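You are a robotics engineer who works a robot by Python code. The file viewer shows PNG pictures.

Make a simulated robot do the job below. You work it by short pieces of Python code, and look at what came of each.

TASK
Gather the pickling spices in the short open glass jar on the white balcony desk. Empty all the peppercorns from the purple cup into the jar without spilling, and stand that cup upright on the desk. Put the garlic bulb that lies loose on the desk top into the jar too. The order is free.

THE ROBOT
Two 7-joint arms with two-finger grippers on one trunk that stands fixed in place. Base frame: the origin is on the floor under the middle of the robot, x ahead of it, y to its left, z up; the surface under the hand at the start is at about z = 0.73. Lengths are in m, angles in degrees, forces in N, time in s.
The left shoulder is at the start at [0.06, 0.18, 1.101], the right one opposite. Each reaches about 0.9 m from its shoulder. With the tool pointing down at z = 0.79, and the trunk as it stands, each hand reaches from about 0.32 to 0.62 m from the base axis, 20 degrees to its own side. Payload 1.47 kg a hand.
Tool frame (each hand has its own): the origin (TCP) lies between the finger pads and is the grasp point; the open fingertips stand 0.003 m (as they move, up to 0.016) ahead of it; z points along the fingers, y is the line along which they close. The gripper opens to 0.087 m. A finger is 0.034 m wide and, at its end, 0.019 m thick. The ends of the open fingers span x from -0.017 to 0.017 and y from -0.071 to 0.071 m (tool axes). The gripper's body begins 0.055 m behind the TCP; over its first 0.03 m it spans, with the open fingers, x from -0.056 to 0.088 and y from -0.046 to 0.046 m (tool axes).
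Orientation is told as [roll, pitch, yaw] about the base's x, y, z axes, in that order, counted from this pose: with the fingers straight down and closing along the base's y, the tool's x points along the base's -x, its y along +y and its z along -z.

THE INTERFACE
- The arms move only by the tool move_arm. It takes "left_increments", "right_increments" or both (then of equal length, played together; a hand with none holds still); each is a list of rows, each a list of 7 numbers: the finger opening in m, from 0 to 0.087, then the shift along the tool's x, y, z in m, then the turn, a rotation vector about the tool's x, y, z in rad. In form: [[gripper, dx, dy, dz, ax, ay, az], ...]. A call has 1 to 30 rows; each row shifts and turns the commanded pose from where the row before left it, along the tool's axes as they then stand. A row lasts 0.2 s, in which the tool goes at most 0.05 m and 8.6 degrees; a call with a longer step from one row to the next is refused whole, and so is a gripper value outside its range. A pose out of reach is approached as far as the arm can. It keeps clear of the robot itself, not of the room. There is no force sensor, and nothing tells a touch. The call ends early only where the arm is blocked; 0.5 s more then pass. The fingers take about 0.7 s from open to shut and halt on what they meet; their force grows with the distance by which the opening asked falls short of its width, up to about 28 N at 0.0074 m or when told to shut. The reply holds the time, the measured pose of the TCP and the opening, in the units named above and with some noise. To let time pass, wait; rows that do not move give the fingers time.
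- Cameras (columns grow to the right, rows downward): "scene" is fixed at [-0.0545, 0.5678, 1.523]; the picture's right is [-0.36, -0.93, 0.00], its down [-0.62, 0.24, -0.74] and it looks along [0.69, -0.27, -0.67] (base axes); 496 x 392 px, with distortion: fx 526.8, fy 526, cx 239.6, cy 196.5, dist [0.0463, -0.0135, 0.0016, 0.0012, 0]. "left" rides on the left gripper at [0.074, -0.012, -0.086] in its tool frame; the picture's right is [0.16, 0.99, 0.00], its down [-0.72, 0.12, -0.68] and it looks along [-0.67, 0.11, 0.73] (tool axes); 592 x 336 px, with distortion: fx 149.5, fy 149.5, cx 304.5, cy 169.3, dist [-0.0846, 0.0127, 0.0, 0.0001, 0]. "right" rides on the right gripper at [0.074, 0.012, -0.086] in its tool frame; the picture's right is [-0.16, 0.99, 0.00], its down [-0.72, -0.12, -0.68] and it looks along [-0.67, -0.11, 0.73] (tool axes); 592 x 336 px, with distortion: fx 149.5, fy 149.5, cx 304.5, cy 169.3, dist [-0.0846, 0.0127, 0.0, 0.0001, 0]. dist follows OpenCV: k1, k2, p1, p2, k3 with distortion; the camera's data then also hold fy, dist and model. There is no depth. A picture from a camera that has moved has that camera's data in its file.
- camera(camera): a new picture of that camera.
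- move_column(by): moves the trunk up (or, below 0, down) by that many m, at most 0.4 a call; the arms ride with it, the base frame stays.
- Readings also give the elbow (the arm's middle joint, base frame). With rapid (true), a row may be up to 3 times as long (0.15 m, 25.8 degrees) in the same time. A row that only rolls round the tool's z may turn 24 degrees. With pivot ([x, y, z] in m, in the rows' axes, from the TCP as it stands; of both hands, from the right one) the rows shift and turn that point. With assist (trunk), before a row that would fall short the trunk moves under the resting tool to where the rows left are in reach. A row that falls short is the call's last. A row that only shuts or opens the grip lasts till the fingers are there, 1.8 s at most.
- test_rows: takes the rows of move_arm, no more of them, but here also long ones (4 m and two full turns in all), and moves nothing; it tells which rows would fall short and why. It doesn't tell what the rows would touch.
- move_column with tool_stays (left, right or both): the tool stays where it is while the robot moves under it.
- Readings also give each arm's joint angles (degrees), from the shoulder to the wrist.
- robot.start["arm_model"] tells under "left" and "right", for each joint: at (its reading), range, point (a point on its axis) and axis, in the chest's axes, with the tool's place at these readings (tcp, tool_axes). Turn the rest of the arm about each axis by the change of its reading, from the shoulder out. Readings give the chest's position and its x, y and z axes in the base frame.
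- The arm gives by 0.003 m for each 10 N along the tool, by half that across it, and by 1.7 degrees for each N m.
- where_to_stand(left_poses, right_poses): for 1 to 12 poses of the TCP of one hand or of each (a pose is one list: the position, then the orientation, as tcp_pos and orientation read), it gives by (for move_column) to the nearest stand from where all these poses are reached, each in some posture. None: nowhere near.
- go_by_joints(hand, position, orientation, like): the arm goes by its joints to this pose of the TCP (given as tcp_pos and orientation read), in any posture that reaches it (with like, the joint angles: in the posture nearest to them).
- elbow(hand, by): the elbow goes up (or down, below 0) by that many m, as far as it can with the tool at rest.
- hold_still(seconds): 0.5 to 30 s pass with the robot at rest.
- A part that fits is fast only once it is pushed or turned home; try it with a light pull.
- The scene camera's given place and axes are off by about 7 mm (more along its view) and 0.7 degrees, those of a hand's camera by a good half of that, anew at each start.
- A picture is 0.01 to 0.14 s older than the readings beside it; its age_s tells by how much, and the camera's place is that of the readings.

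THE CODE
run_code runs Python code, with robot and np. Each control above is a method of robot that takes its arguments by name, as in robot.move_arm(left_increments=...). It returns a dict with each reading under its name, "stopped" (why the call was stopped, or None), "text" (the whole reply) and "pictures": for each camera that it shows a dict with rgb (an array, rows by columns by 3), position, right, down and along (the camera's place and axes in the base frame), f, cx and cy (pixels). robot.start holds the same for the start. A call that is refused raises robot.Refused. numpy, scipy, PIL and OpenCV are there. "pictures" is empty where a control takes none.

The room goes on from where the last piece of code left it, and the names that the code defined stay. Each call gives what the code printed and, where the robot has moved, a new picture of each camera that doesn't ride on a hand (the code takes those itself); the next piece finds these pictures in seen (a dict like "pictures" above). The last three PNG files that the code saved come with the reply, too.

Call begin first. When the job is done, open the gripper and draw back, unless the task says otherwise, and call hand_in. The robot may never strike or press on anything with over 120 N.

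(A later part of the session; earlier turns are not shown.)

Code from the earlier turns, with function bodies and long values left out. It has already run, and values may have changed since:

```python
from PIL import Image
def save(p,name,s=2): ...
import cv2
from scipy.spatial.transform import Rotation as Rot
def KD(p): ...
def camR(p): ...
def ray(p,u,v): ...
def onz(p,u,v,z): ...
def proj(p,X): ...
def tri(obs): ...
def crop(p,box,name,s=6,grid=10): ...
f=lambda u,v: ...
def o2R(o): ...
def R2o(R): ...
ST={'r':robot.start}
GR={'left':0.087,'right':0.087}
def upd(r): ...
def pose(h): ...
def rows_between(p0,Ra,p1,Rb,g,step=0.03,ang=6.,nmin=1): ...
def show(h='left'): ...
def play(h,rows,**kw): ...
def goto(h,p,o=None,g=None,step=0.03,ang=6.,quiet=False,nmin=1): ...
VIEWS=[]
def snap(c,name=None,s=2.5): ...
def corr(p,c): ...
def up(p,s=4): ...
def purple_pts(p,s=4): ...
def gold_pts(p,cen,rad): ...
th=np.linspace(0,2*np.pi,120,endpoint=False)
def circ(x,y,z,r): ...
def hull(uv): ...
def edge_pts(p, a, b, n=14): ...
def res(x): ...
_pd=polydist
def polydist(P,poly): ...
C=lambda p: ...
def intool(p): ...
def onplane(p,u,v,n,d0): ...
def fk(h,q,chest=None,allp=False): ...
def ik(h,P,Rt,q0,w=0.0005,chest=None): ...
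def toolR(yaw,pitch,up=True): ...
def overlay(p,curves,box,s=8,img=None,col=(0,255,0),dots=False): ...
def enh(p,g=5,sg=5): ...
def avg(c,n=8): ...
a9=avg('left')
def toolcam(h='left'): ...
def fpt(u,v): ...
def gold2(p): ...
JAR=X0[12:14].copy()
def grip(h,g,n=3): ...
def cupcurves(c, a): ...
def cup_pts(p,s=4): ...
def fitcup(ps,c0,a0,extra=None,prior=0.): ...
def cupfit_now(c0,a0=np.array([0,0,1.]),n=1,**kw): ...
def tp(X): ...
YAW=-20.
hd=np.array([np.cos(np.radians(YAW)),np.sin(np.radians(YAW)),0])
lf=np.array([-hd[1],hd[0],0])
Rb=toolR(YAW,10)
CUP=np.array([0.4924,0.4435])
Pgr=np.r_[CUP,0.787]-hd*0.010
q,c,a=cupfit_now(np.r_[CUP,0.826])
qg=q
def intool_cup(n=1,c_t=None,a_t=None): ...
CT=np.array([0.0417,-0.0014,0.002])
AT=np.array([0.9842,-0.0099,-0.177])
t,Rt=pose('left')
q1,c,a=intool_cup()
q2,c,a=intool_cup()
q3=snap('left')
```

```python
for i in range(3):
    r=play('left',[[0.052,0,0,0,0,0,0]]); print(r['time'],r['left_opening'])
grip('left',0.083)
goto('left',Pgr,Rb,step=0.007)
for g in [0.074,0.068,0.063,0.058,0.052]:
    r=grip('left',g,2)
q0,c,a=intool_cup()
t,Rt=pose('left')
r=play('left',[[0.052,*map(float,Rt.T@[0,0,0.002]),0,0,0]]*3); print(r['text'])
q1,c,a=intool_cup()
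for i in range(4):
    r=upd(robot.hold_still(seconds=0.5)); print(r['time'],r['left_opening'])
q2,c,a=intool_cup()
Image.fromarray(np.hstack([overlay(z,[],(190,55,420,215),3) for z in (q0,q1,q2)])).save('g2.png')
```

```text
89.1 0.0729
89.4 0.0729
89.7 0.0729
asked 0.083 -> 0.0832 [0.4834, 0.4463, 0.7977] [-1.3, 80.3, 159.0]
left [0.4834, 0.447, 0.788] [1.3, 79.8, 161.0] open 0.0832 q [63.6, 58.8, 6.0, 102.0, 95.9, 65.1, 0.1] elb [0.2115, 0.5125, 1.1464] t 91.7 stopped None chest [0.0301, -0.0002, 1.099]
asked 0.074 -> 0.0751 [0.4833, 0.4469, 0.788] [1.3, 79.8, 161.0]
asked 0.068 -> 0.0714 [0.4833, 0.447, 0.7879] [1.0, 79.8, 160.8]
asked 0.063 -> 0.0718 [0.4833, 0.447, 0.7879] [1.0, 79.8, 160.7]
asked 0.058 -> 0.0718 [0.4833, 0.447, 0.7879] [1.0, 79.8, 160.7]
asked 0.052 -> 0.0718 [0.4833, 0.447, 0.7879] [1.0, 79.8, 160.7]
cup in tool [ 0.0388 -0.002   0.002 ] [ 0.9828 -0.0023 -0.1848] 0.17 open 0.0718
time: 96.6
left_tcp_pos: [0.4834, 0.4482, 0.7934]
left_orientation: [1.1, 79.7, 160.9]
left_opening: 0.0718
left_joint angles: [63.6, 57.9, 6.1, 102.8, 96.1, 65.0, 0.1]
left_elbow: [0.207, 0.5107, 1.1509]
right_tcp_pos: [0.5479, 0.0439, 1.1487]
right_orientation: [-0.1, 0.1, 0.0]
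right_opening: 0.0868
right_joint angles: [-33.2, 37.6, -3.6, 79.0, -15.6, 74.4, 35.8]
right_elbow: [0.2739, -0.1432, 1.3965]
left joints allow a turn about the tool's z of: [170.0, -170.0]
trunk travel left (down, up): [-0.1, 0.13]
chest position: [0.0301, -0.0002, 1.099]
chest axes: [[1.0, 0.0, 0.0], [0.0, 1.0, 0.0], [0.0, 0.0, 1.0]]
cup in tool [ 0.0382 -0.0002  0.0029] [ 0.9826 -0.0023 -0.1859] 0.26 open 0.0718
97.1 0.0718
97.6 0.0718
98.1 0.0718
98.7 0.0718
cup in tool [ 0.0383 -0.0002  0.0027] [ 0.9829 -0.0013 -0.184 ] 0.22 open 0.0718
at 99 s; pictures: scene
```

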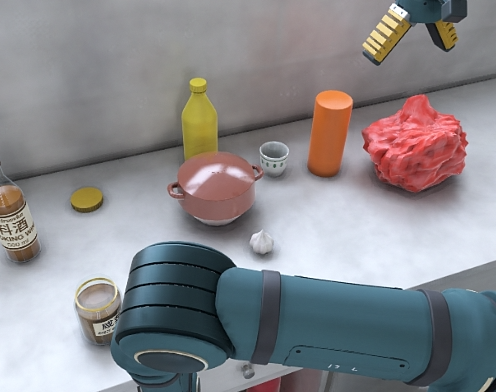

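```python
CT=np.array([0.0383,-0.0002,0.0027]); AT=np.array([0.9829,-0.0013,-0.184])
t,Rt=pose('left')
r=play('left',[[0.052,*map(float,Rt.T@[0,0,0.003]),0,0,0]]*4); show()
q1,c,a=intool_cup()
for i in range(3):
    r=upd(robot.hold_still(seconds=3)); print(r['time'],r['left_opening'])
q2,c,a=intool_cup()
Image.fromarray(np.hstack([overlay(z,[],(190,55,420,215),4) for z in (q1,q2)])).save('g2.png')
```

```text
left [0.4827, 0.4481, 0.8056] [1.2, 79.8, 161.0] open 0.0718 q [63.6, 56.1, 6.3, 104.2, 96.2, 64.8, 0.4] elb [0.2088, 0.5102, 1.1615] t 99.8 stopped None chest [0.0302, -0.0001, 1.099]
cup in tool [ 0.038  -0.0001  0.0027] [ 0.9829 -0.0012 -0.1842] 0.29 open 0.0718
102.8 0.0718
105.8 0.0718
108.8 0.0718
cup in tool [ 0.038  -0.0002  0.0026] [ 0.983  -0.0012 -0.1836] 0.28 open 0.0718
at 109 s; pictures: scene, g2.png
```

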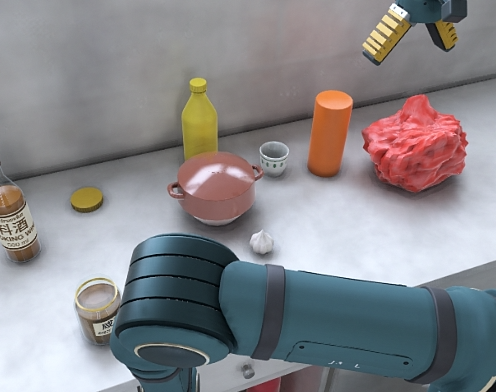

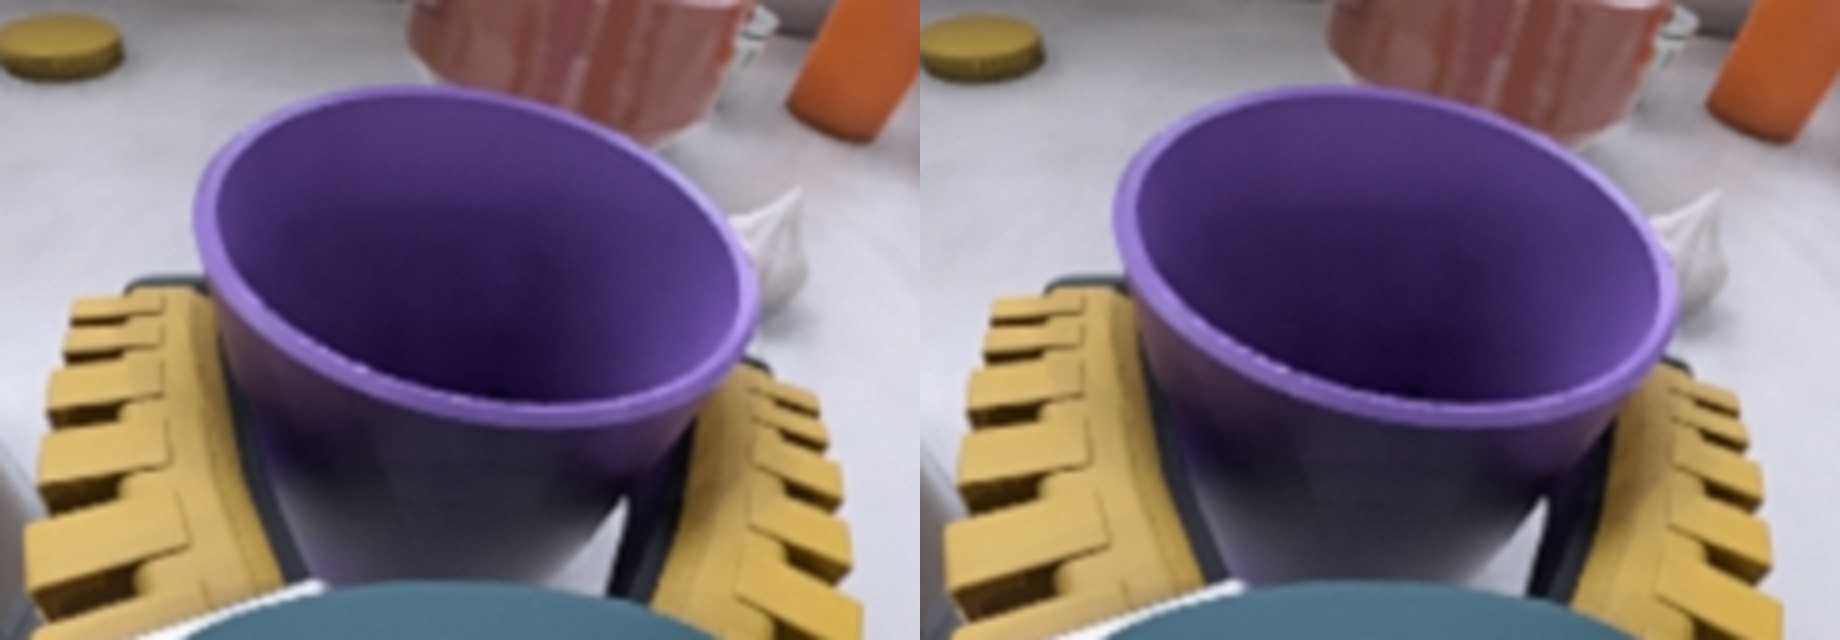

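```python
t,Rt=pose('left')
play('left',[[0.052,*map(float,Rt.T@[0,0,-0.0045]),0,0,0]]*3+[[0.052,*map(float,Rt.T@[0,0,-0.0015]),0,0,0]]*3); show()
grip('left',0.075,2); grip('left',0.087,2)
q,c,a=cupfit_now(np.r_[CUP,0.826]); CUP=c[:2].copy()
Rb=toolR(YAW,20)
Pgr=np.r_[CUP,0.772]-hd*0.010
goto('left',Pgr+[0,0,0.012]-hd*0.003,Rb,step=0.007,ang=3)
goto('left',Pgr,Rb,step=0.005)
q,c,a=cupfit_now(np.r_[CUP,0.826])
for g in [0.076,0.070,0.065,0.060,0.052]:
    r=grip('left',g,2)
q0,c,a=cupfit_now(np.r_[CUP,0.826]); t,Rt=pose('left'); CT,AT=Rt.T@(c-t),Rt.T@a; Zgr=t[2]
r=play('left',[[0.052,*map(float,Rt.T@[0,0,0.002]),0,0,0]]*3); show()
q1,c,a=intool_cup()
Image.fromarray(np.hstack([overlay(z,[],(180,25,420,215),4) for z in (q0,q1)])).save('g2.png')
```

```text
left [0.4833, 0.4472, 0.7895] [1.1, 79.8, 160.8] open 0.0718 q [63.7, 58.7, 6.0, 102.2, 96.0, 65.1, -0.1] elb [0.2096, 0.513, 1.1498] t 110.2 stopped None chest [0.0301, -0.0002, 1.099]
asked 0.075 -> 0.0755 [0.4833, 0.4472, 0.7895] [0.9, 79.8, 160.7]
asked 0.087 -> 0.0865 [0.4833, 0.4472, 0.7895] [0.9, 79.8, 160.7]
cup [0.4918 0.4451 0.8263] [-0.0031  0.007   1.    ] 0.32 in tool [ 0.0377 -0.0009  0.0021] [ 0.9832 -0.0027 -0.1823]
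left [0.4793, 0.4473, 0.7819] [0.1, 70.2, 160.1] open 0.0865 q [60.9, 54.9, 3.8, 105.2, 98.4, 56.8, 0.5] elb [0.2158, 0.505, 1.1721] t 113.2 stopped None chest [0.0301, -0.0003, 1.099]
left [0.482, 0.4506, 0.7736] [0.2, 70.2, 160.1] open 0.0865 q [60.9, 56.4, 3.7, 103.5, 98.1, 56.8, 0.7] elb [0.2198, 0.5026, 1.1643] t 114.0 stopped None chest [0.0302, -0.0002, 1.099]
cup [0.4917 0.4456 0.8253] [-0.0044  0.0063  1.    ] 0.22 in tool [ 0.0523  0.0014 -0.0074] [ 0.9387 -0.0032 -0.3447]
asked 0.076 -> 0.0772 [0.4824, 0.4505, 0.7736] [0.0, 69.7, 160.1]
asked 0.07 -> 0.0713 [0.4824, 0.4504, 0.7736] [0.0, 69.7, 160.1]
asked 0.065 -> 0.0688 [0.4824, 0.4504, 0.7737] [-0.1, 69.8, 160.0]
asked 0.06 -> 0.0688 [0.4824, 0.4504, 0.7737] [0.0, 69.8, 160.0]
asked 0.052 -> 0.0688 [0.4824, 0.4504, 0.7737] [0.0, 69.8, 160.0]
cup [0.4949 0.4472 0.8261] [-0.0048  0.007   1.    ] 0.21 in tool [ 0.0537 -0.0012 -0.006 ] [ 0.9361 -0.005  -0.3517]
left [0.4834, 0.4511, 0.7782] [0.0, 69.7, 159.9] open 0.0688 q [60.6, 55.3, 3.7, 104.4, 98.3, 56.2, 0.9] elb [0.2206, 0.5, 1.1707] t 119.1 stopped None chest [0.0301, -0.0002, 1.099]
cup in tool [ 0.0553  0.0001 -0.0078] [ 0.9354 -0.0035 -0.3536] 0.17 open 0.0688
at 119 s; pictures: scene, g2.png
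```

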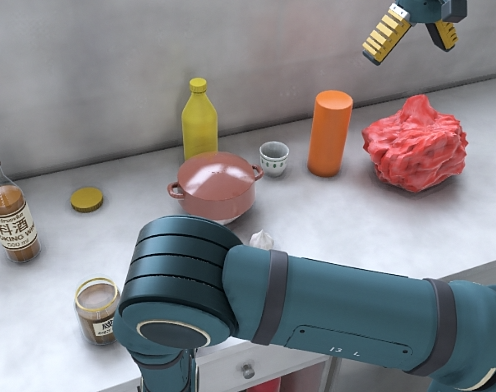

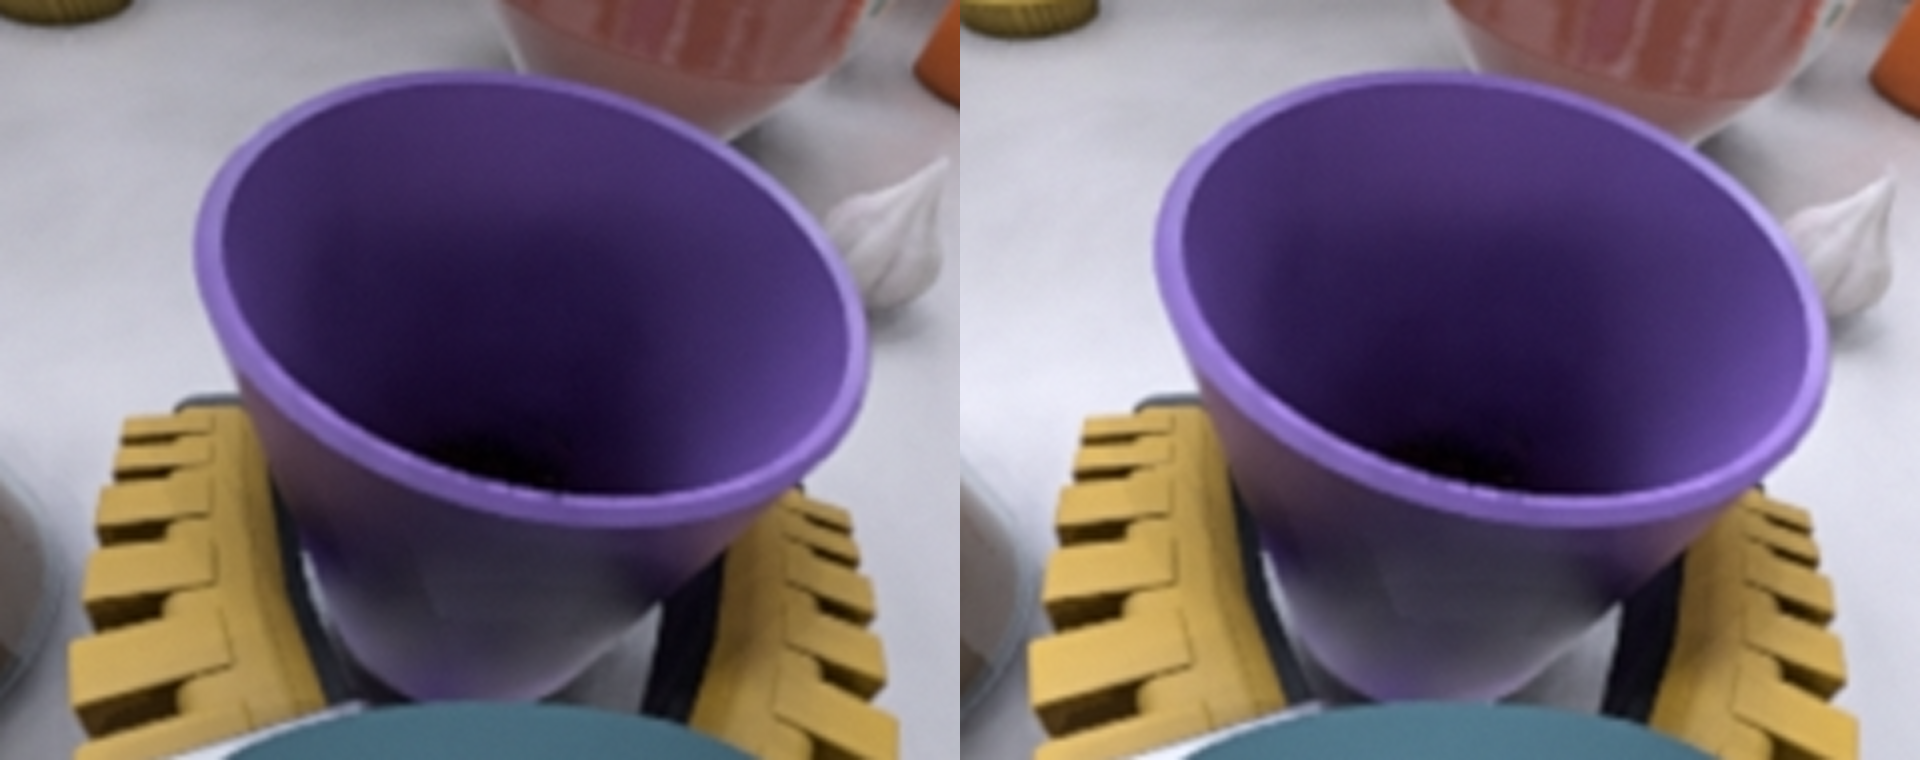

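```python
vs=[v for v in VIEWS if v['cam']=='left']
cp=np.array([v['tcp'][1].T@(v['position']-v['tcp'][0]) for v in vs]); print(np.median(cp,0),cp.std(0))
cR=Rot.from_matrix([v['tcp'][1].T@camR(v).T for v in vs]).mean().as_matrix(); print(cR.T)
CPOS=np.median(cp,0)
def tcam(p):
    q=dict(p); q['position']=CPOS.copy(); q['right'],q['down'],q['along']=cR.T; return q   # uncorrected, tool frame
def intool_cup(n=1):
    q=snap('left') if n==1 else avg('left',n)
    ct,at,e=fitcup([tcam(q)],CT,AT,prior=0.3)
    print('cup in tool',ct,at,round(e,2),'open',ST['r']['left_opening']); return q,ct,at
q1,CT,AT=intool_cup(4)
tl=C(tcam(q1))
for uv in [(224,125),(211,129.5),(208.5,140),(204.5,147),(203,156),(200.5,167),(197,187),(199,212)]: print(uv,onplane(tl,*uv,[1,0,0],0.017))
tl=C(tcam(a9))
# jar outline heights from the side view
for name,uv in [('liquid near edge',(311,108.3)),('liq left',(275.5,89)),('liq right',(336.5,98)),('outer left',(272.5,88))]:
    o,d=ray(C(a9),*uv); 
    s=-( (o[:2]-JAR)@d[:2])/(d[:2]@d[:2]); X=o+s*d; print(name,'closest r',np.linalg.norm(X[:2]-JAR),'z',X[2])
```

```text
[ 0.0736 -0.0119 -0.0862] [0.0007 0.0009 0.0008]
[[ 0.1582  0.9874  0.0003]
 [-0.7237  0.1162 -0.6803]
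 [-0.6718  0.1074  0.7329]]
cup in tool [ 0.0539 -0.0006 -0.0062] [ 0.9363 -0.0048 -0.3513] 0.18 open 0.0688
(224, 125) [ 0.017  -0.0573  0.0054]
(211, 129.5) [ 0.017  -0.0629 -0.002 ]
(208.5, 140) [ 0.017  -0.0591 -0.0135]
(204.5, 147) [ 0.017  -0.0582 -0.0204]
(203, 156) [ 0.017  -0.0554 -0.0279]
(200.5, 167) [ 0.017  -0.0527 -0.0359]
(197, 187) [ 0.017  -0.0485 -0.0478]
(199, 212) [ 0.017  -0.0422 -0.0592]
liquid near edge closest r 0.009077427874155906 z 0.78339467919871
liq left closest r 0.03578190756174781 z 0.8035414609485269
liq right closest r 0.03572065822042711 z 0.8061984822223802
outer left closest r 0.039110639775029495 z 0.8048125898426743
at 119 s; pictures: none, as the robot has not moved
```

```python
ZR=0.836
def jar_dist(P):
    r=np.linalg.norm(P[:,:2]-JAR,axis=1); Q=np.c_[r,P[:,2]]
    poly=np.array([[-.01,0.7],[.0395,0.7],[.0395,.812],[.0345,.820],[.0345,.825],[.0315,.826],[.0315,ZR],[-.01,ZR]])
    return -_pd(Q,poly)
prof=[(0.045,0.012),(0.058,0.010),(0.064,0.0),(0.060,-0.0135),(0.056,-0.028),(0.049,-0.048),(0.046,-0.06)]
pf=np.concatenate([np.linspace(prof[i],prof[i+1],5) for i in range(len(prof)-1)])
FING=np.array([[xx,sg*y,z] for xx in np.linspace(-.017,.017,7) for sg in (-1,1) for y,z in pf])
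BODY=np.array([[0.04*np.cos(t),0.046*np.sin(t),z] for t in th[::4] for z in (-0.055,-0.08,-0.11,-0.15)]+[[xx,y,z] for xx in (0.06,0.075,0.095) for y in (-0.03,-0.012,0.006) for z in (-0.07,-0.09,-0.11)]+[[-0.056,y,z] for y in (-.02,.02) for z in (-.055,-.1)])
tc,bc=cupcurves(CT,AT); CUPP=np.concatenate([tc+(bc-tc)*s for s in np.linspace(0,1,30)])
# tool orientation that holds the cup exactly upright
def frame_up():
    fw=np.array([0,0,1.])-AT*AT[2]; fw/=np.linalg.norm(fw); le=np.cross(AT,fw)
    return np.c_[hd,lf,[0,0,1]]@np.c_[fw,le,AT].T, CT+0.0413*le
RU,LIP=frame_up(); print(R2o(RU),LIP)
TH=[0,20,40,50,60,70,80,90,100,110,120,130,140]
SS=[-.085,-.065,-.04,-.028,-.018,-.014,-.012,-.012,-.012,-.011,-.010,-.008,-.006]
HH=[.045,.045,.04,.036,.030,.022,.015,.012,.011,.011,.011,.011,.012]
OFF=np.zeros(3)
def pourpose(t):
    Rt=Rot.from_rotvec(-hd*np.radians(t)).as_matrix()@RU
    lip=np.r_[JAR,ZR]+lf*np.interp(t,TH,SS)+[0,0,np.interp(t,TH,HH)]+OFF
    return lip-Rt@LIP,Rt
qq=np.array(ST['r']['left_joint angles'])
for t in range(0,145,10):
    P,Rt=pourpose(t); qq,e=ik('left',P,Rt,qq,w=0.003)
    W=lambda X:P+X@Rt.T
    print(t,P,'cup %.4f fing %.4f body %.4f'%tuple(jar_dist(W(X)).min() for X in (CUPP,FING,BODY)),'low %.3f'%min(W(X)[:,2].min() for X in (CUPP,FING,BODY)),np.round(qq),round(e,4))
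```

```text
[ -0.79    69.432  159.1563] [ 0.0537 -0.0419 -0.0062]
0 [0.4613 0.469  0.8284] cup 0.0499 fing 0.0258 body 0.0723 low 0.789 [ 62.  47.   2. 109.  95.  57.   5.] 0.0
10 [0.4618 0.4704 0.8364] cup 0.0509 fing 0.0265 body 0.0690 low 0.791 [ 61.  46.   2. 107.  89.  59.  20.] 0.0
20 [0.4628 0.4732 0.8458] cup 0.0486 fing 0.0256 body 0.0656 low 0.797 [ 60.  46.   0. 105.  85.  61.  34.] 0.0
30 [0.4653 0.48   0.8537] cup 0.0408 fing 0.0204 body 0.0591 low 0.802 [ 60.  46.  -1. 102.  80.  64.  48.] 0.0
40 [0.4684 0.4886 0.8624] cup 0.0335 fing 0.0151 body 0.0531 low 0.809 [59. 47. -2. 98. 77. 69. 61.] 0.0
50 [0.472  0.4986 0.87  ] cup 0.0268 fing 0.0100 body 0.0473 low 0.811 [59. 48. -2. 93. 75. 73. 74.] 0.0
60 [0.4757 0.5087 0.8757] cup 0.0207 fing 0.0057 body 0.0419 low 0.812 [60. 50. -2. 89. 73. 78. 86.] 0.0
70 [0.478  0.5149 0.8791] cup 0.0160 fing 0.0067 body 0.0376 low 0.814 [60. 52. -2. 85. 73. 82. 97.] 0.0
80 [0.4803 0.5212 0.8828] cup 0.0126 fing 0.0096 body 0.0347 low 0.817 [ 60.  54.  -2.  82.  73.  86. 108.] 0.0
90 [0.4825 0.5272 0.8896] cup 0.0116 fing 0.0137 body 0.0335 low 0.826 [ 61.  55.  -2.  80.  74.  89. 118.] 0.0
100 [0.4852 0.5348 0.8971] cup 0.0106 fing 0.0182 body 0.0333 low 0.831 [ 61.  57.  -1.  77.  76.  92. 129.] 0.0
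110 [0.4887 0.5445 0.9041] cup 0.0106 fing 0.0200 body 0.0312 low 0.833 [ 62.  58.   0.  75.  78.  95. 139.] 0.0
120 [0.4927 0.5553 0.9093] cup 0.0107 fing 0.0220 body 0.0293 low 0.820 [ 63.  59.   1.  72.  80.  96. 150.] 0.0
130 [0.4972 0.5677 0.9127] cup 0.0107 fing 0.0241 body 0.0259 low 0.808 [ 64.  61.   2.  69.  82.  97. 161.] 0.0
140 [0.5018 0.5805 0.9151] cup 0.0117 fing 0.0278 body 0.0226 low 0.798 [ 63.  62.   0.  67.  87.  99. 172.] 0.0
at 119 s; pictures: none, as the robot has not moved
```

```python
SS=[-.095,-.08,-.055,-.038,-.023,-.016,-.013,-.012,-.012,-.011,-.010,-.008,-.006]
HH=[.045,.045,.042,.040,.036,.027,.018,.013,.012,.012,.012,.012,.013]
GR['left']=0.052
def pourmove(ts):
    p0,Ra=pose('left'); rows=[]
    for t in ts:
        P,Rt=pourpose(t); rows+=rows_between(p0,Ra,P,Rt,GR['left'],0.012,6); p0,Ra=P,Rt
    r=play('left',rows); 
    t_,R_=pose('left'); lip=t_+R_@LIP; up=R_@AT; d=lip-np.r_[JAR,ZR]
    print('tilt %.1f lip: fwd %.4f left %.4f up %.4f'%(np.degrees(np.arccos(up[2])),d@hd,d@lf,d[2]),'axis fwd %.3f'%(up@hd),r['left_joint angles'],r['left_opening'],r['time'],r['stopped'])
    return r
def pview(name,box=(90,0,430,220),s=5,curves=True):
    q=snap('left')
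    im=overlay(q,[circ(*JAR,.8224,.0321),circ(*JAR,ZR,.028)] if curves else [],box,s,dots=True)
    Image.fromarray(im).save(name); return q
t,Rt=pose('left')
goto('left',t+[0,0,0.035],step=0.007)
pourmove([0]); intool_cup()
pourmove(np.arange(3,46,3)); q,ct,at=intool_cup()
pview('a.png')
```

```text
left [0.4822, 0.4501, 0.8133] [0.0, 69.7, 160.0] open 0.0688 q [60.2, 50.1, 4.1, 108.2, 98.2, 55.6, 2.6] elb [0.212, 0.497, 1.2024] t 120.7 stopped None chest [0.0301, -0.0002, 1.099]
tilt 0.4 lip: fwd -0.0010 left -0.0950 up 0.0459 axis fwd -0.005 [62.1, 46.9, 2.9, 110.9, 95.7, 57.4, 3.5] 0.0688 121.7 None
cup in tool [ 0.0539 -0.0006 -0.0063] [ 0.937  -0.0039 -0.3494] 0.22 open 0.0688
tilt 44.5 lip: fwd 0.0024 left -0.0463 up 0.0400 axis fwd -0.003 [60.3, 46.8, -0.1, 98.7, 76.2, 69.0, 65.4] 0.0686 125.2 None
cup in tool [ 0.0538 -0.0003 -0.0063] [ 0.9368  0.0004 -0.3499] 0.24 open 0.0686
at 125 s; pictures: scene, a.png
```

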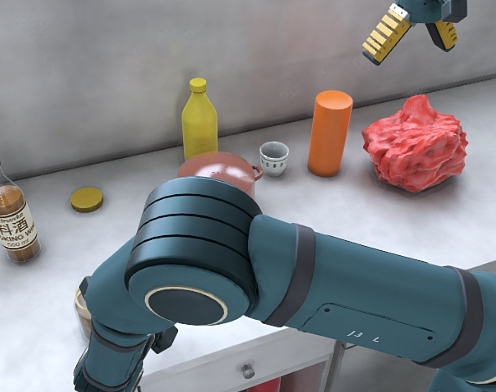

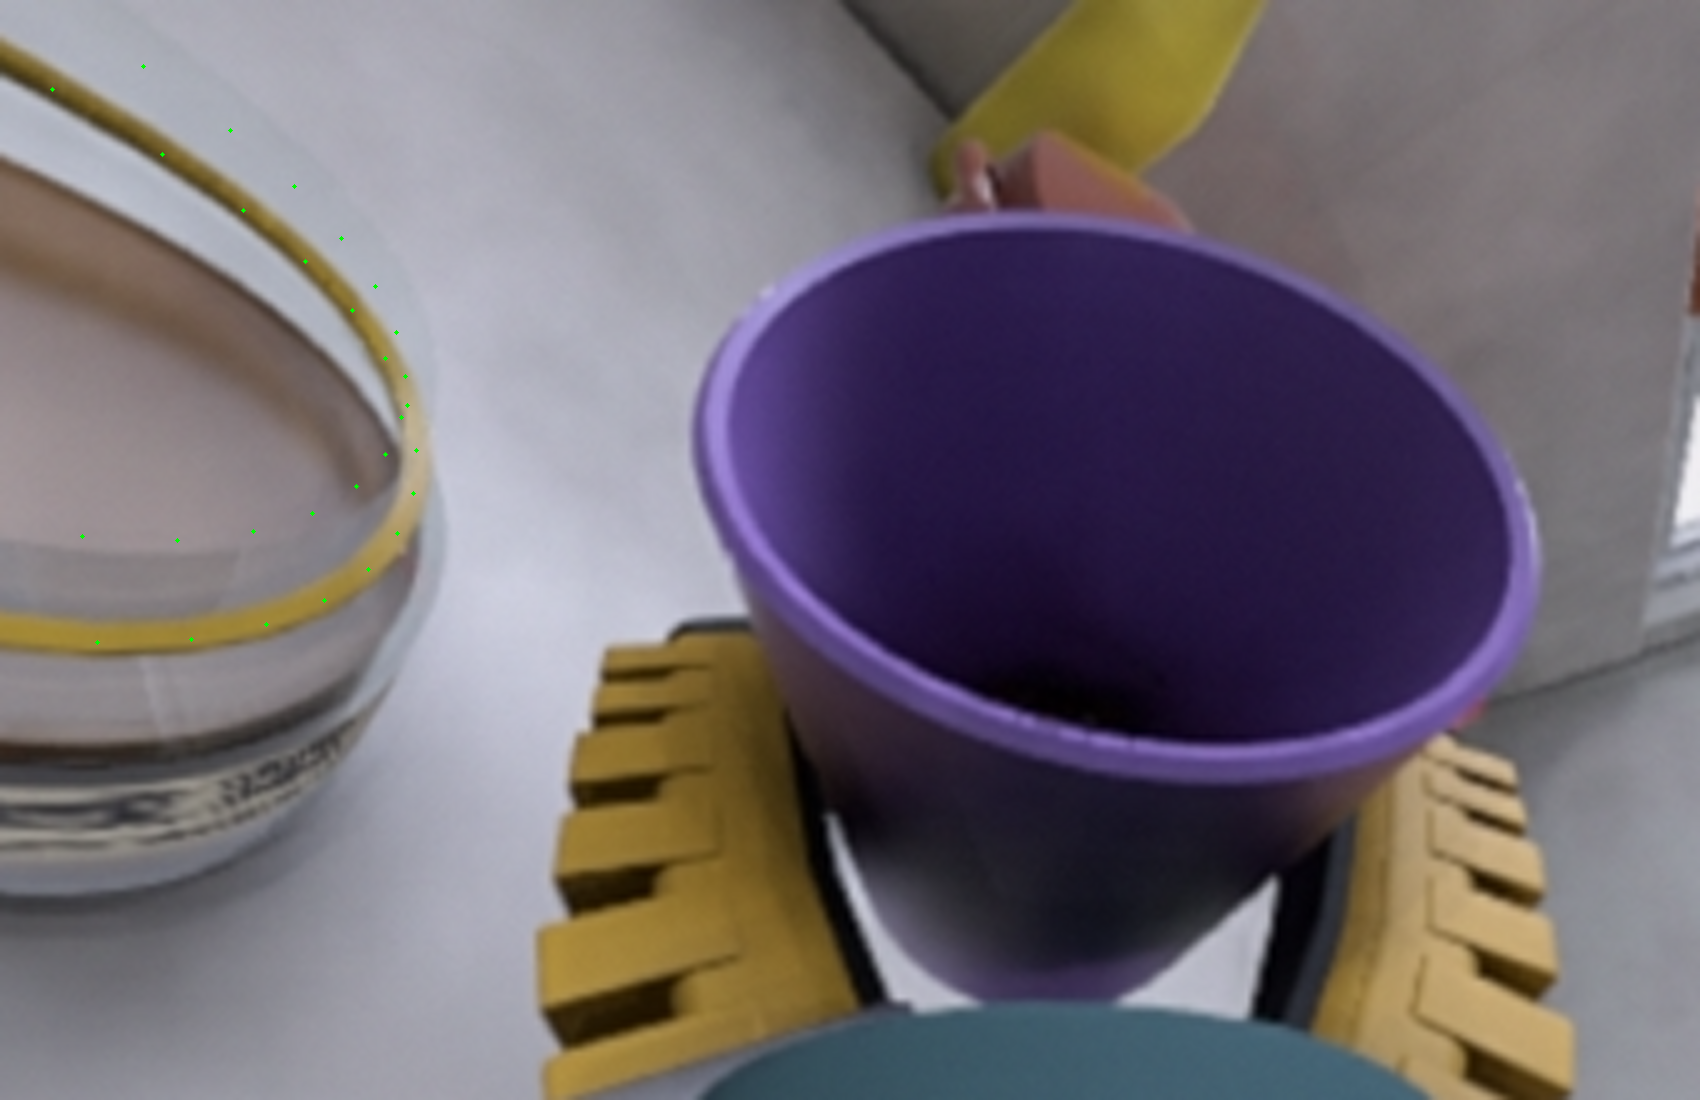

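```python
BOX=(20,0,420,220)
pourmove(np.arange(47,61,2)); pview('a.png',BOX,4)
pourmove(np.arange(62,69,1.5)); pview('b.png',BOX,4); intool_cup()
```

```text
tilt 59.3 lip: fwd -0.0014 left -0.0245 up 0.0371 axis fwd 0.003 [60.3, 48.9, -1.0, 91.0, 72.8, 76.2, 85.2] 0.0686 127.0 None
tilt 67.8 lip: fwd 0.0004 left -0.0172 up 0.0299 axis fwd -0.002 [60.7, 51.1, -0.9, 86.7, 72.3, 80.4, 94.8] 0.0686 128.7 None
cup in tool [ 0.0536 -0.0005 -0.0059] [ 0.9361  0.0032 -0.3518] 0.24 open 0.0686
at 129 s; pictures: scene, a.png, b.png
```

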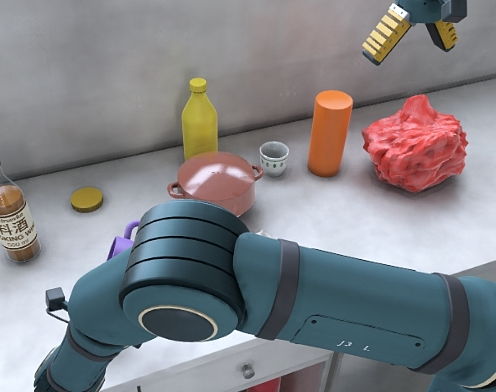

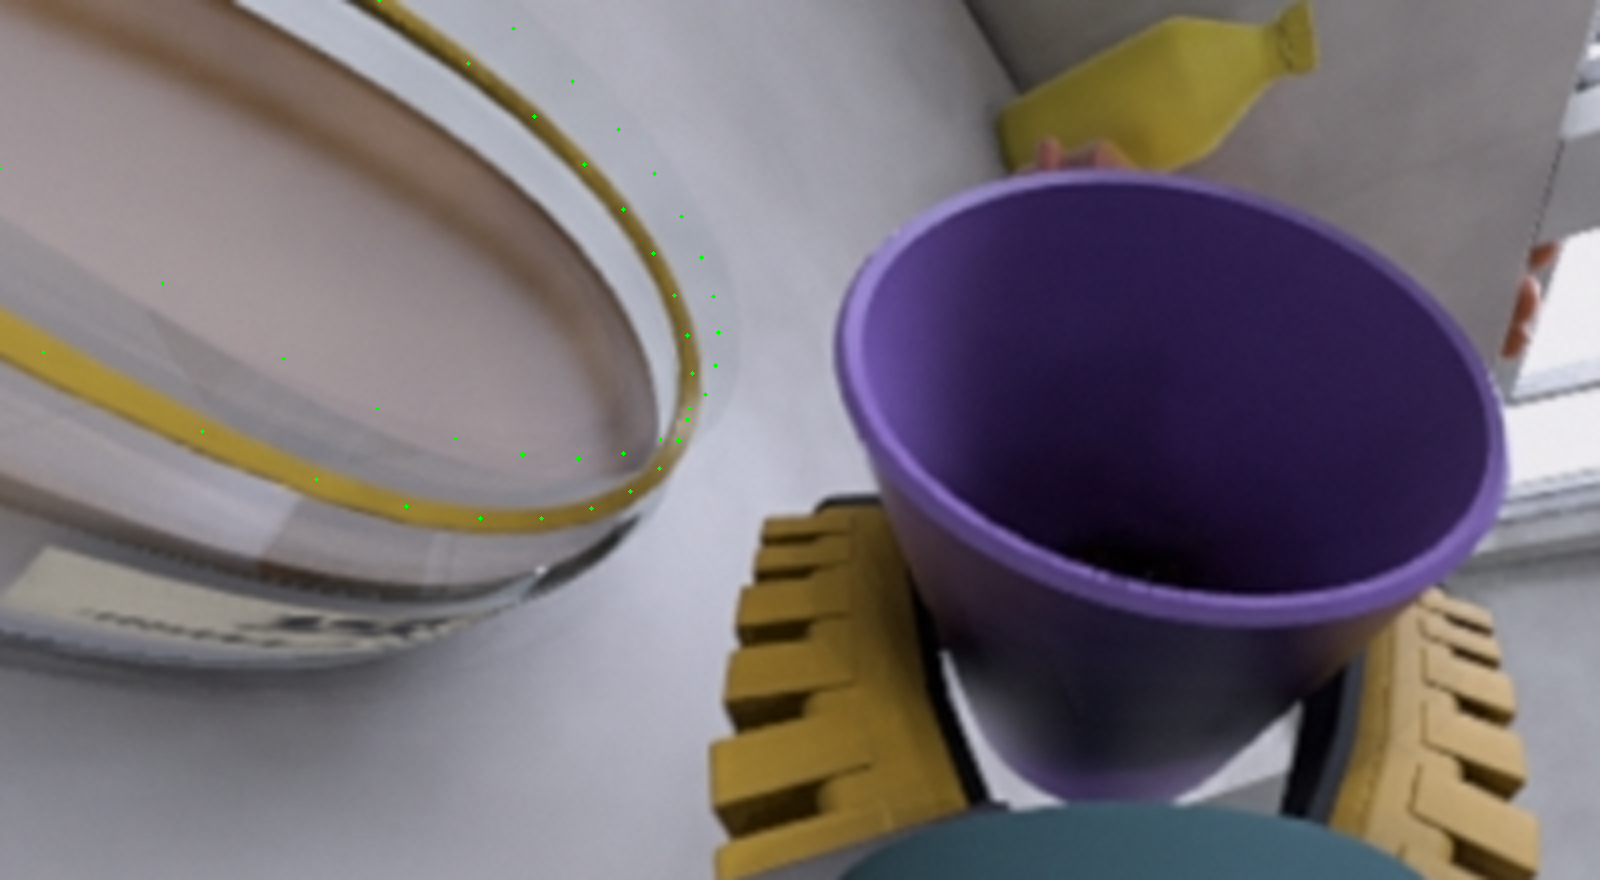

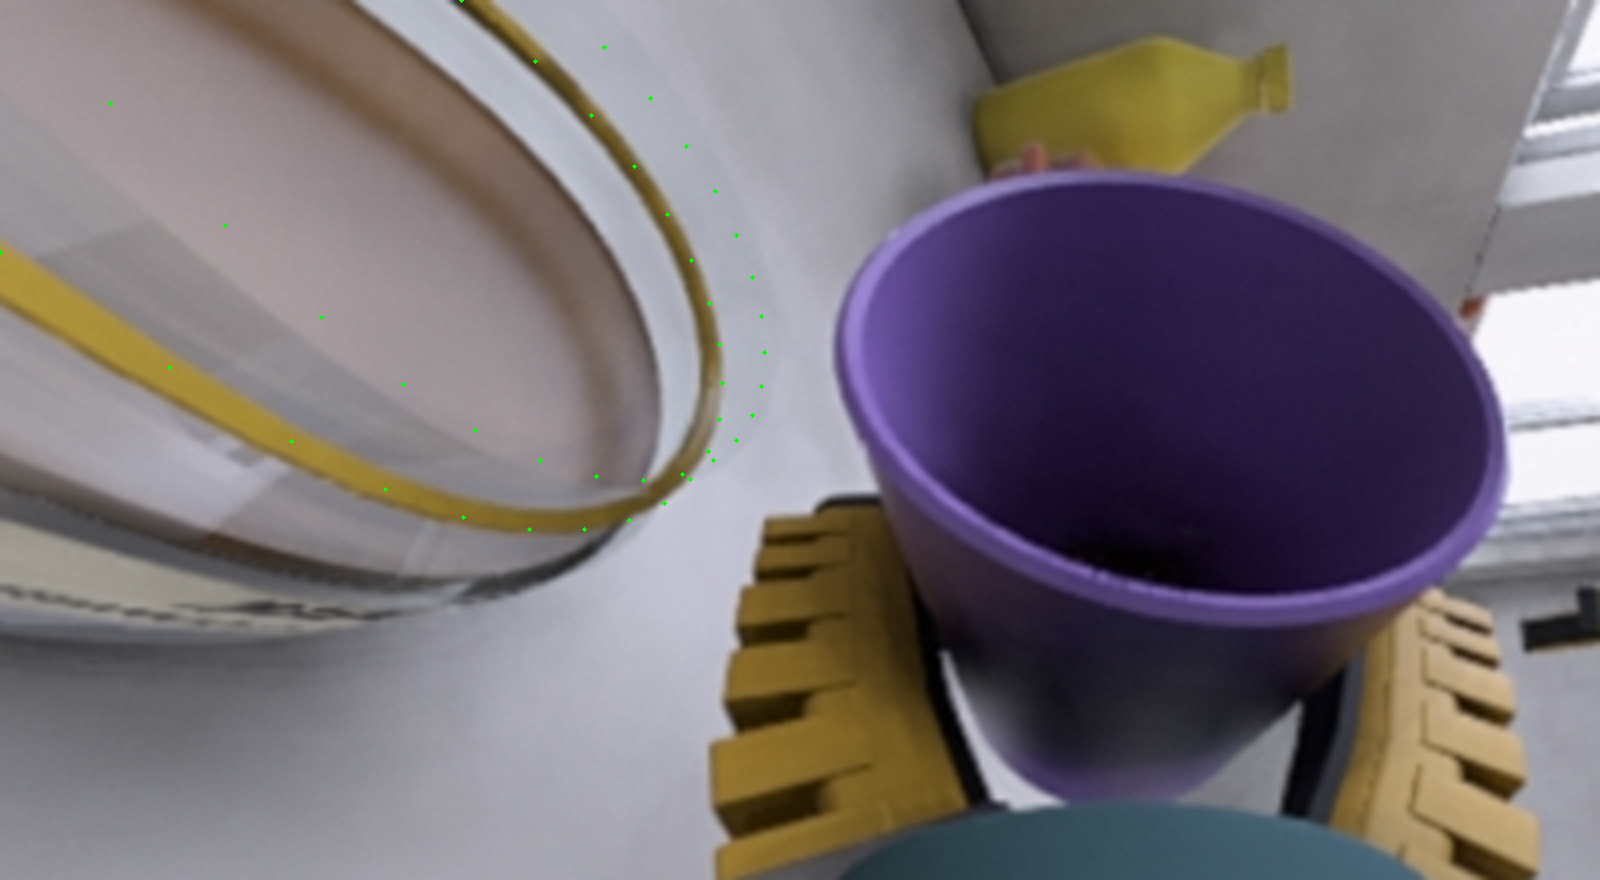

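```python
def seq(ts,name,box=(60,0,420,200),s=2,cols=2,sub=1.0,wait=0):
    ims=[];cur=CURT[0]
    for t in ts:
        n=max(1,int(round(abs(t-cur)/sub))); pourmove(np.linspace(cur,t,n+1)[1:]); cur=t; CURT[0]=t
        if wait: upd(robot.hold_still(seconds=wait))
        q=snap('left'); a=np.asarray(q['rgb']).astype(float); a=255*(a/255)**0.75
        im=overlay(q,[],box,s,a); cv2.putText(im,str(t),(10,30),0,1,(255,0,0),2); ims.append(im)
    while len(ims)%cols: ims.append(ims[0]*0)
    Image.fromarray(np.vstack([np.hstack(ims[i:i+cols]) for i in range(0,len(ims),cols)])).save(name)
CURT=[68]
seq([74,80,84,88],'a.png',s=2.5)
```

```text
tilt 74.2 lip: fwd -0.0007 left -0.0131 up 0.0220 axis fwd 0.005 [60.9, 52.6, -0.9, 84.2, 72.2, 82.7, 101.8] 0.0686 130.2 None
tilt 79.7 lip: fwd 0.0005 left -0.0135 up 0.0201 axis fwd -0.005 [61.1, 53.3, -0.6, 83.2, 72.9, 84.5, 107.2] 0.0686 132.1 None
tilt 84.3 lip: fwd 0.0009 left -0.0147 up 0.0149 axis fwd 0.002 [61.3, 54.3, -0.5, 81.6, 72.9, 86.2, 112.1] 0.0686 133.5 None
tilt 87.7 lip: fwd -0.0001 left -0.0119 up 0.0144 axis fwd 0.002 [61.6, 55.0, -0.4, 80.0, 73.2, 87.8, 116.1] 0.0686 134.8 None
at 135 s; pictures: scene, a.png
```

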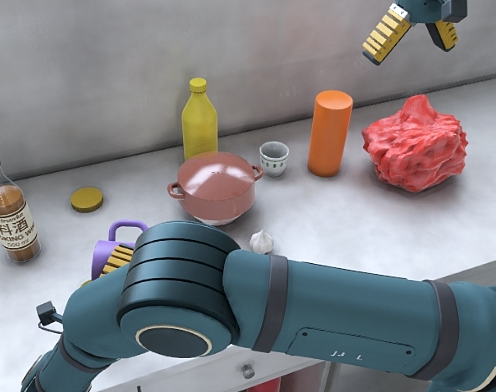

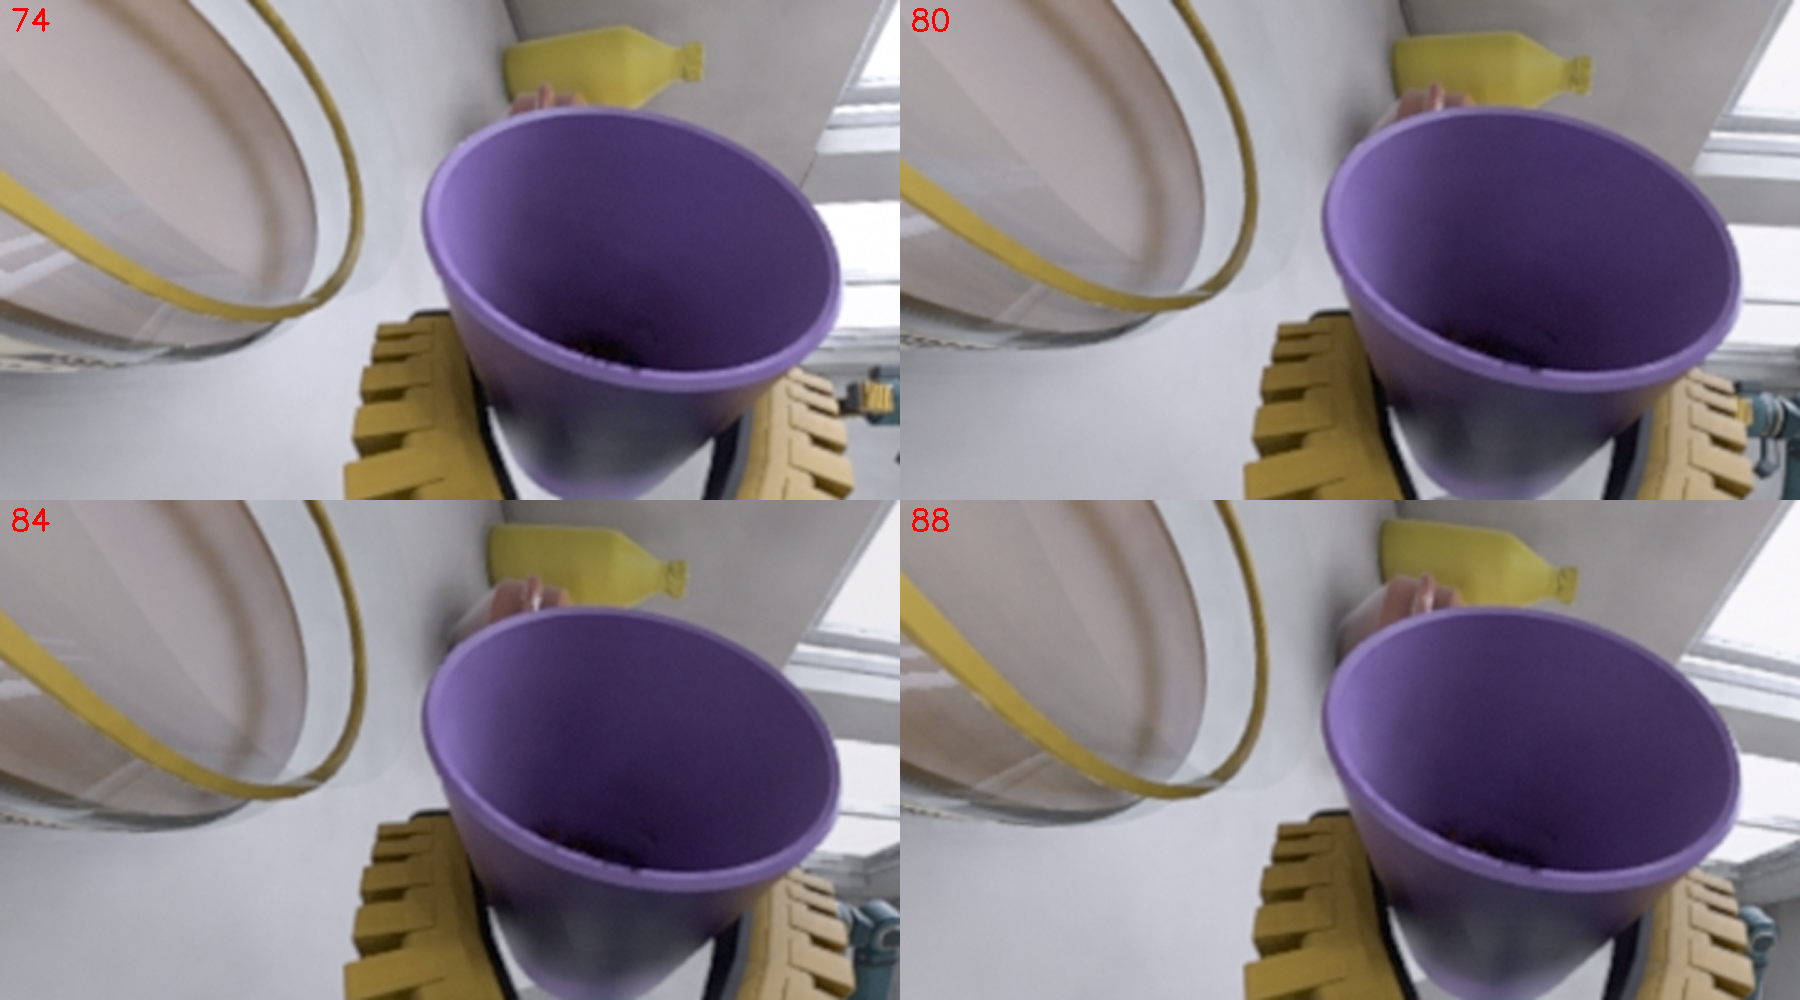

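```python
seq([91,94,97,100],'a.png',s=2.5,sub=0.6,wait=0.5)
```

```text
tilt 91.3 lip: fwd -0.0012 left -0.0124 up 0.0106 axis fwd 0.001 [62.0, 55.6, -0.1, 79.2, 73.7, 89.0, 119.5] 0.0686 136.3 None
tilt 93.9 lip: fwd -0.0008 left -0.0122 up 0.0153 axis fwd -0.002 [61.9, 55.5, 0.1, 78.8, 74.1, 89.5, 122.6] 0.0686 138.3 None
tilt 97.1 lip: fwd 0.0013 left -0.0111 up 0.0124 axis fwd -0.002 [62.1, 56.4, 0.3, 77.6, 74.6, 90.5, 125.9] 0.0686 140.3 None
tilt 99.4 lip: fwd -0.0005 left -0.0111 up 0.0117 axis fwd -0.000 [62.3, 56.7, 0.4, 77.0, 74.8, 91.2, 128.5] 0.0686 141.9 None
at 142 s; pictures: scene, a.png
```

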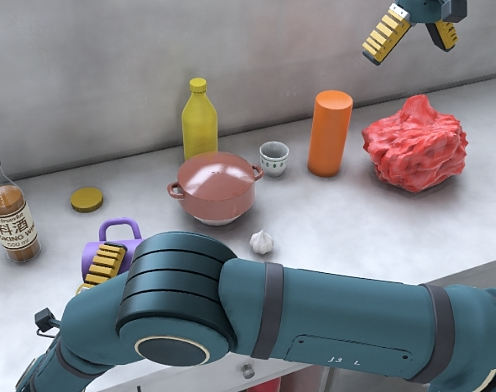

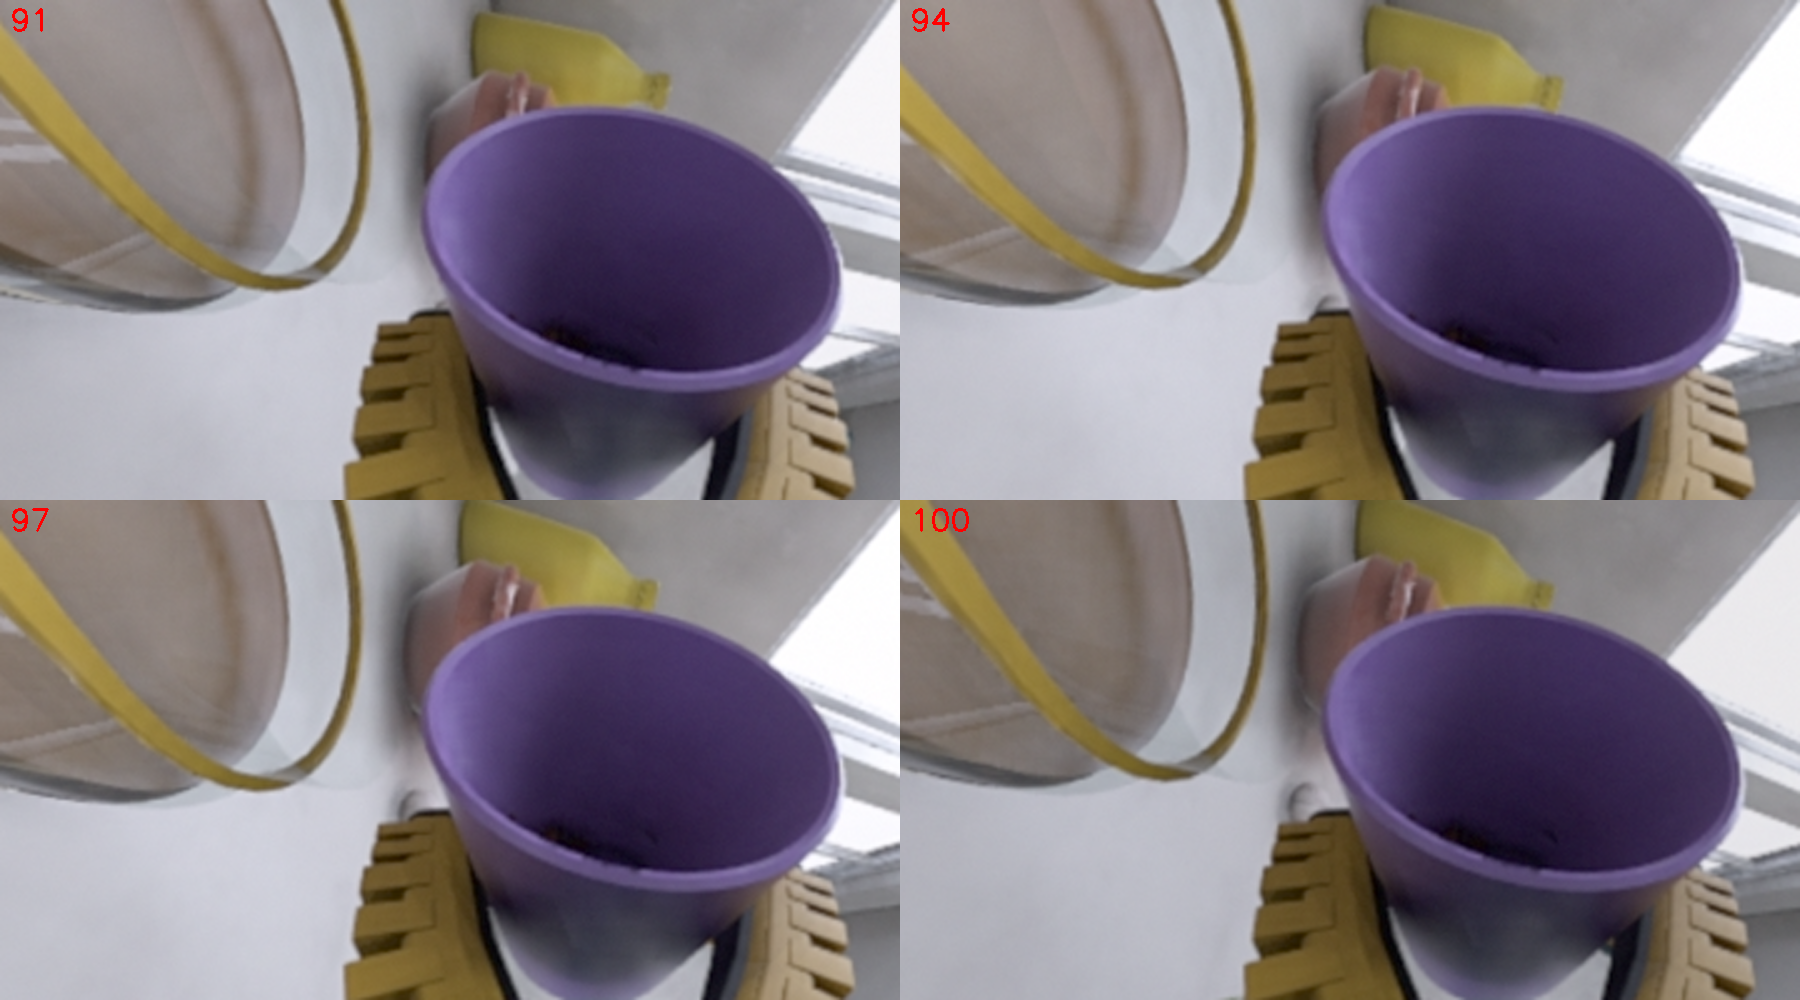

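```python
SS=[-.095,-.08,-.055,-.038,-.023,-.016,-.013,-.012,-.012,-.0105,-.010,-.008,-.006]
HH=[.045,.045,.042,.040,.036,.027,.018,.013,.012,.011,.011,.011,.012]
def pourmove(ts):
    p0,Ra=pourpose(CURT[0]); rows=[]
    for t in ts:
        P,Rt=pourpose(t); rows+=rows_between(p0,Ra,P,Rt,GR['left'],0.012,6); p0,Ra=P,Rt
    r=play('left',rows); CURT[0]=ts[-1]
    t_,R_=pose('left'); lip=t_+R_@LIP; up=R_@AT; d=lip-np.r_[JAR,ZR]
    print('tilt %.1f lip: fwd %.4f left %.4f up %.4f'%(np.degrees(np.arccos(up[2])),d@hd,d@lf,d[2]),'axis fwd %.3f'%(up@hd),r['left_joint angles'],r['left_opening'],r['time'],r['stopped'])
    return r
seq([101.5,103,104.5,106],'a.png',box=(100,0,400,180),s=3,sub=0.25,wait=1.0)
```

```text
tilt 101.3 lip: fwd -0.0016 left -0.0118 up 0.0105 axis fwd -0.000 [62.4, 57.0, 0.6, 76.6, 75.1, 91.7, 130.2] 0.0686 143.8 None
tilt 102.8 lip: fwd -0.0011 left -0.0097 up 0.0117 axis fwd -0.002 [62.5, 57.1, 0.7, 76.3, 75.3, 92.1, 131.9] 0.0686 146.4 None
tilt 104.0 lip: fwd -0.0013 left -0.0111 up 0.0119 axis fwd 0.001 [62.7, 57.4, 0.8, 75.7, 75.5, 92.7, 133.3] 0.0686 148.7 None
tilt 105.6 lip: fwd -0.0002 left -0.0098 up 0.0092 axis fwd 0.002 [62.7, 57.7, 0.9, 75.3, 75.8, 92.8, 134.9] 0.0686 151.0 None
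at 152 s; pictures: scene, a.png
```

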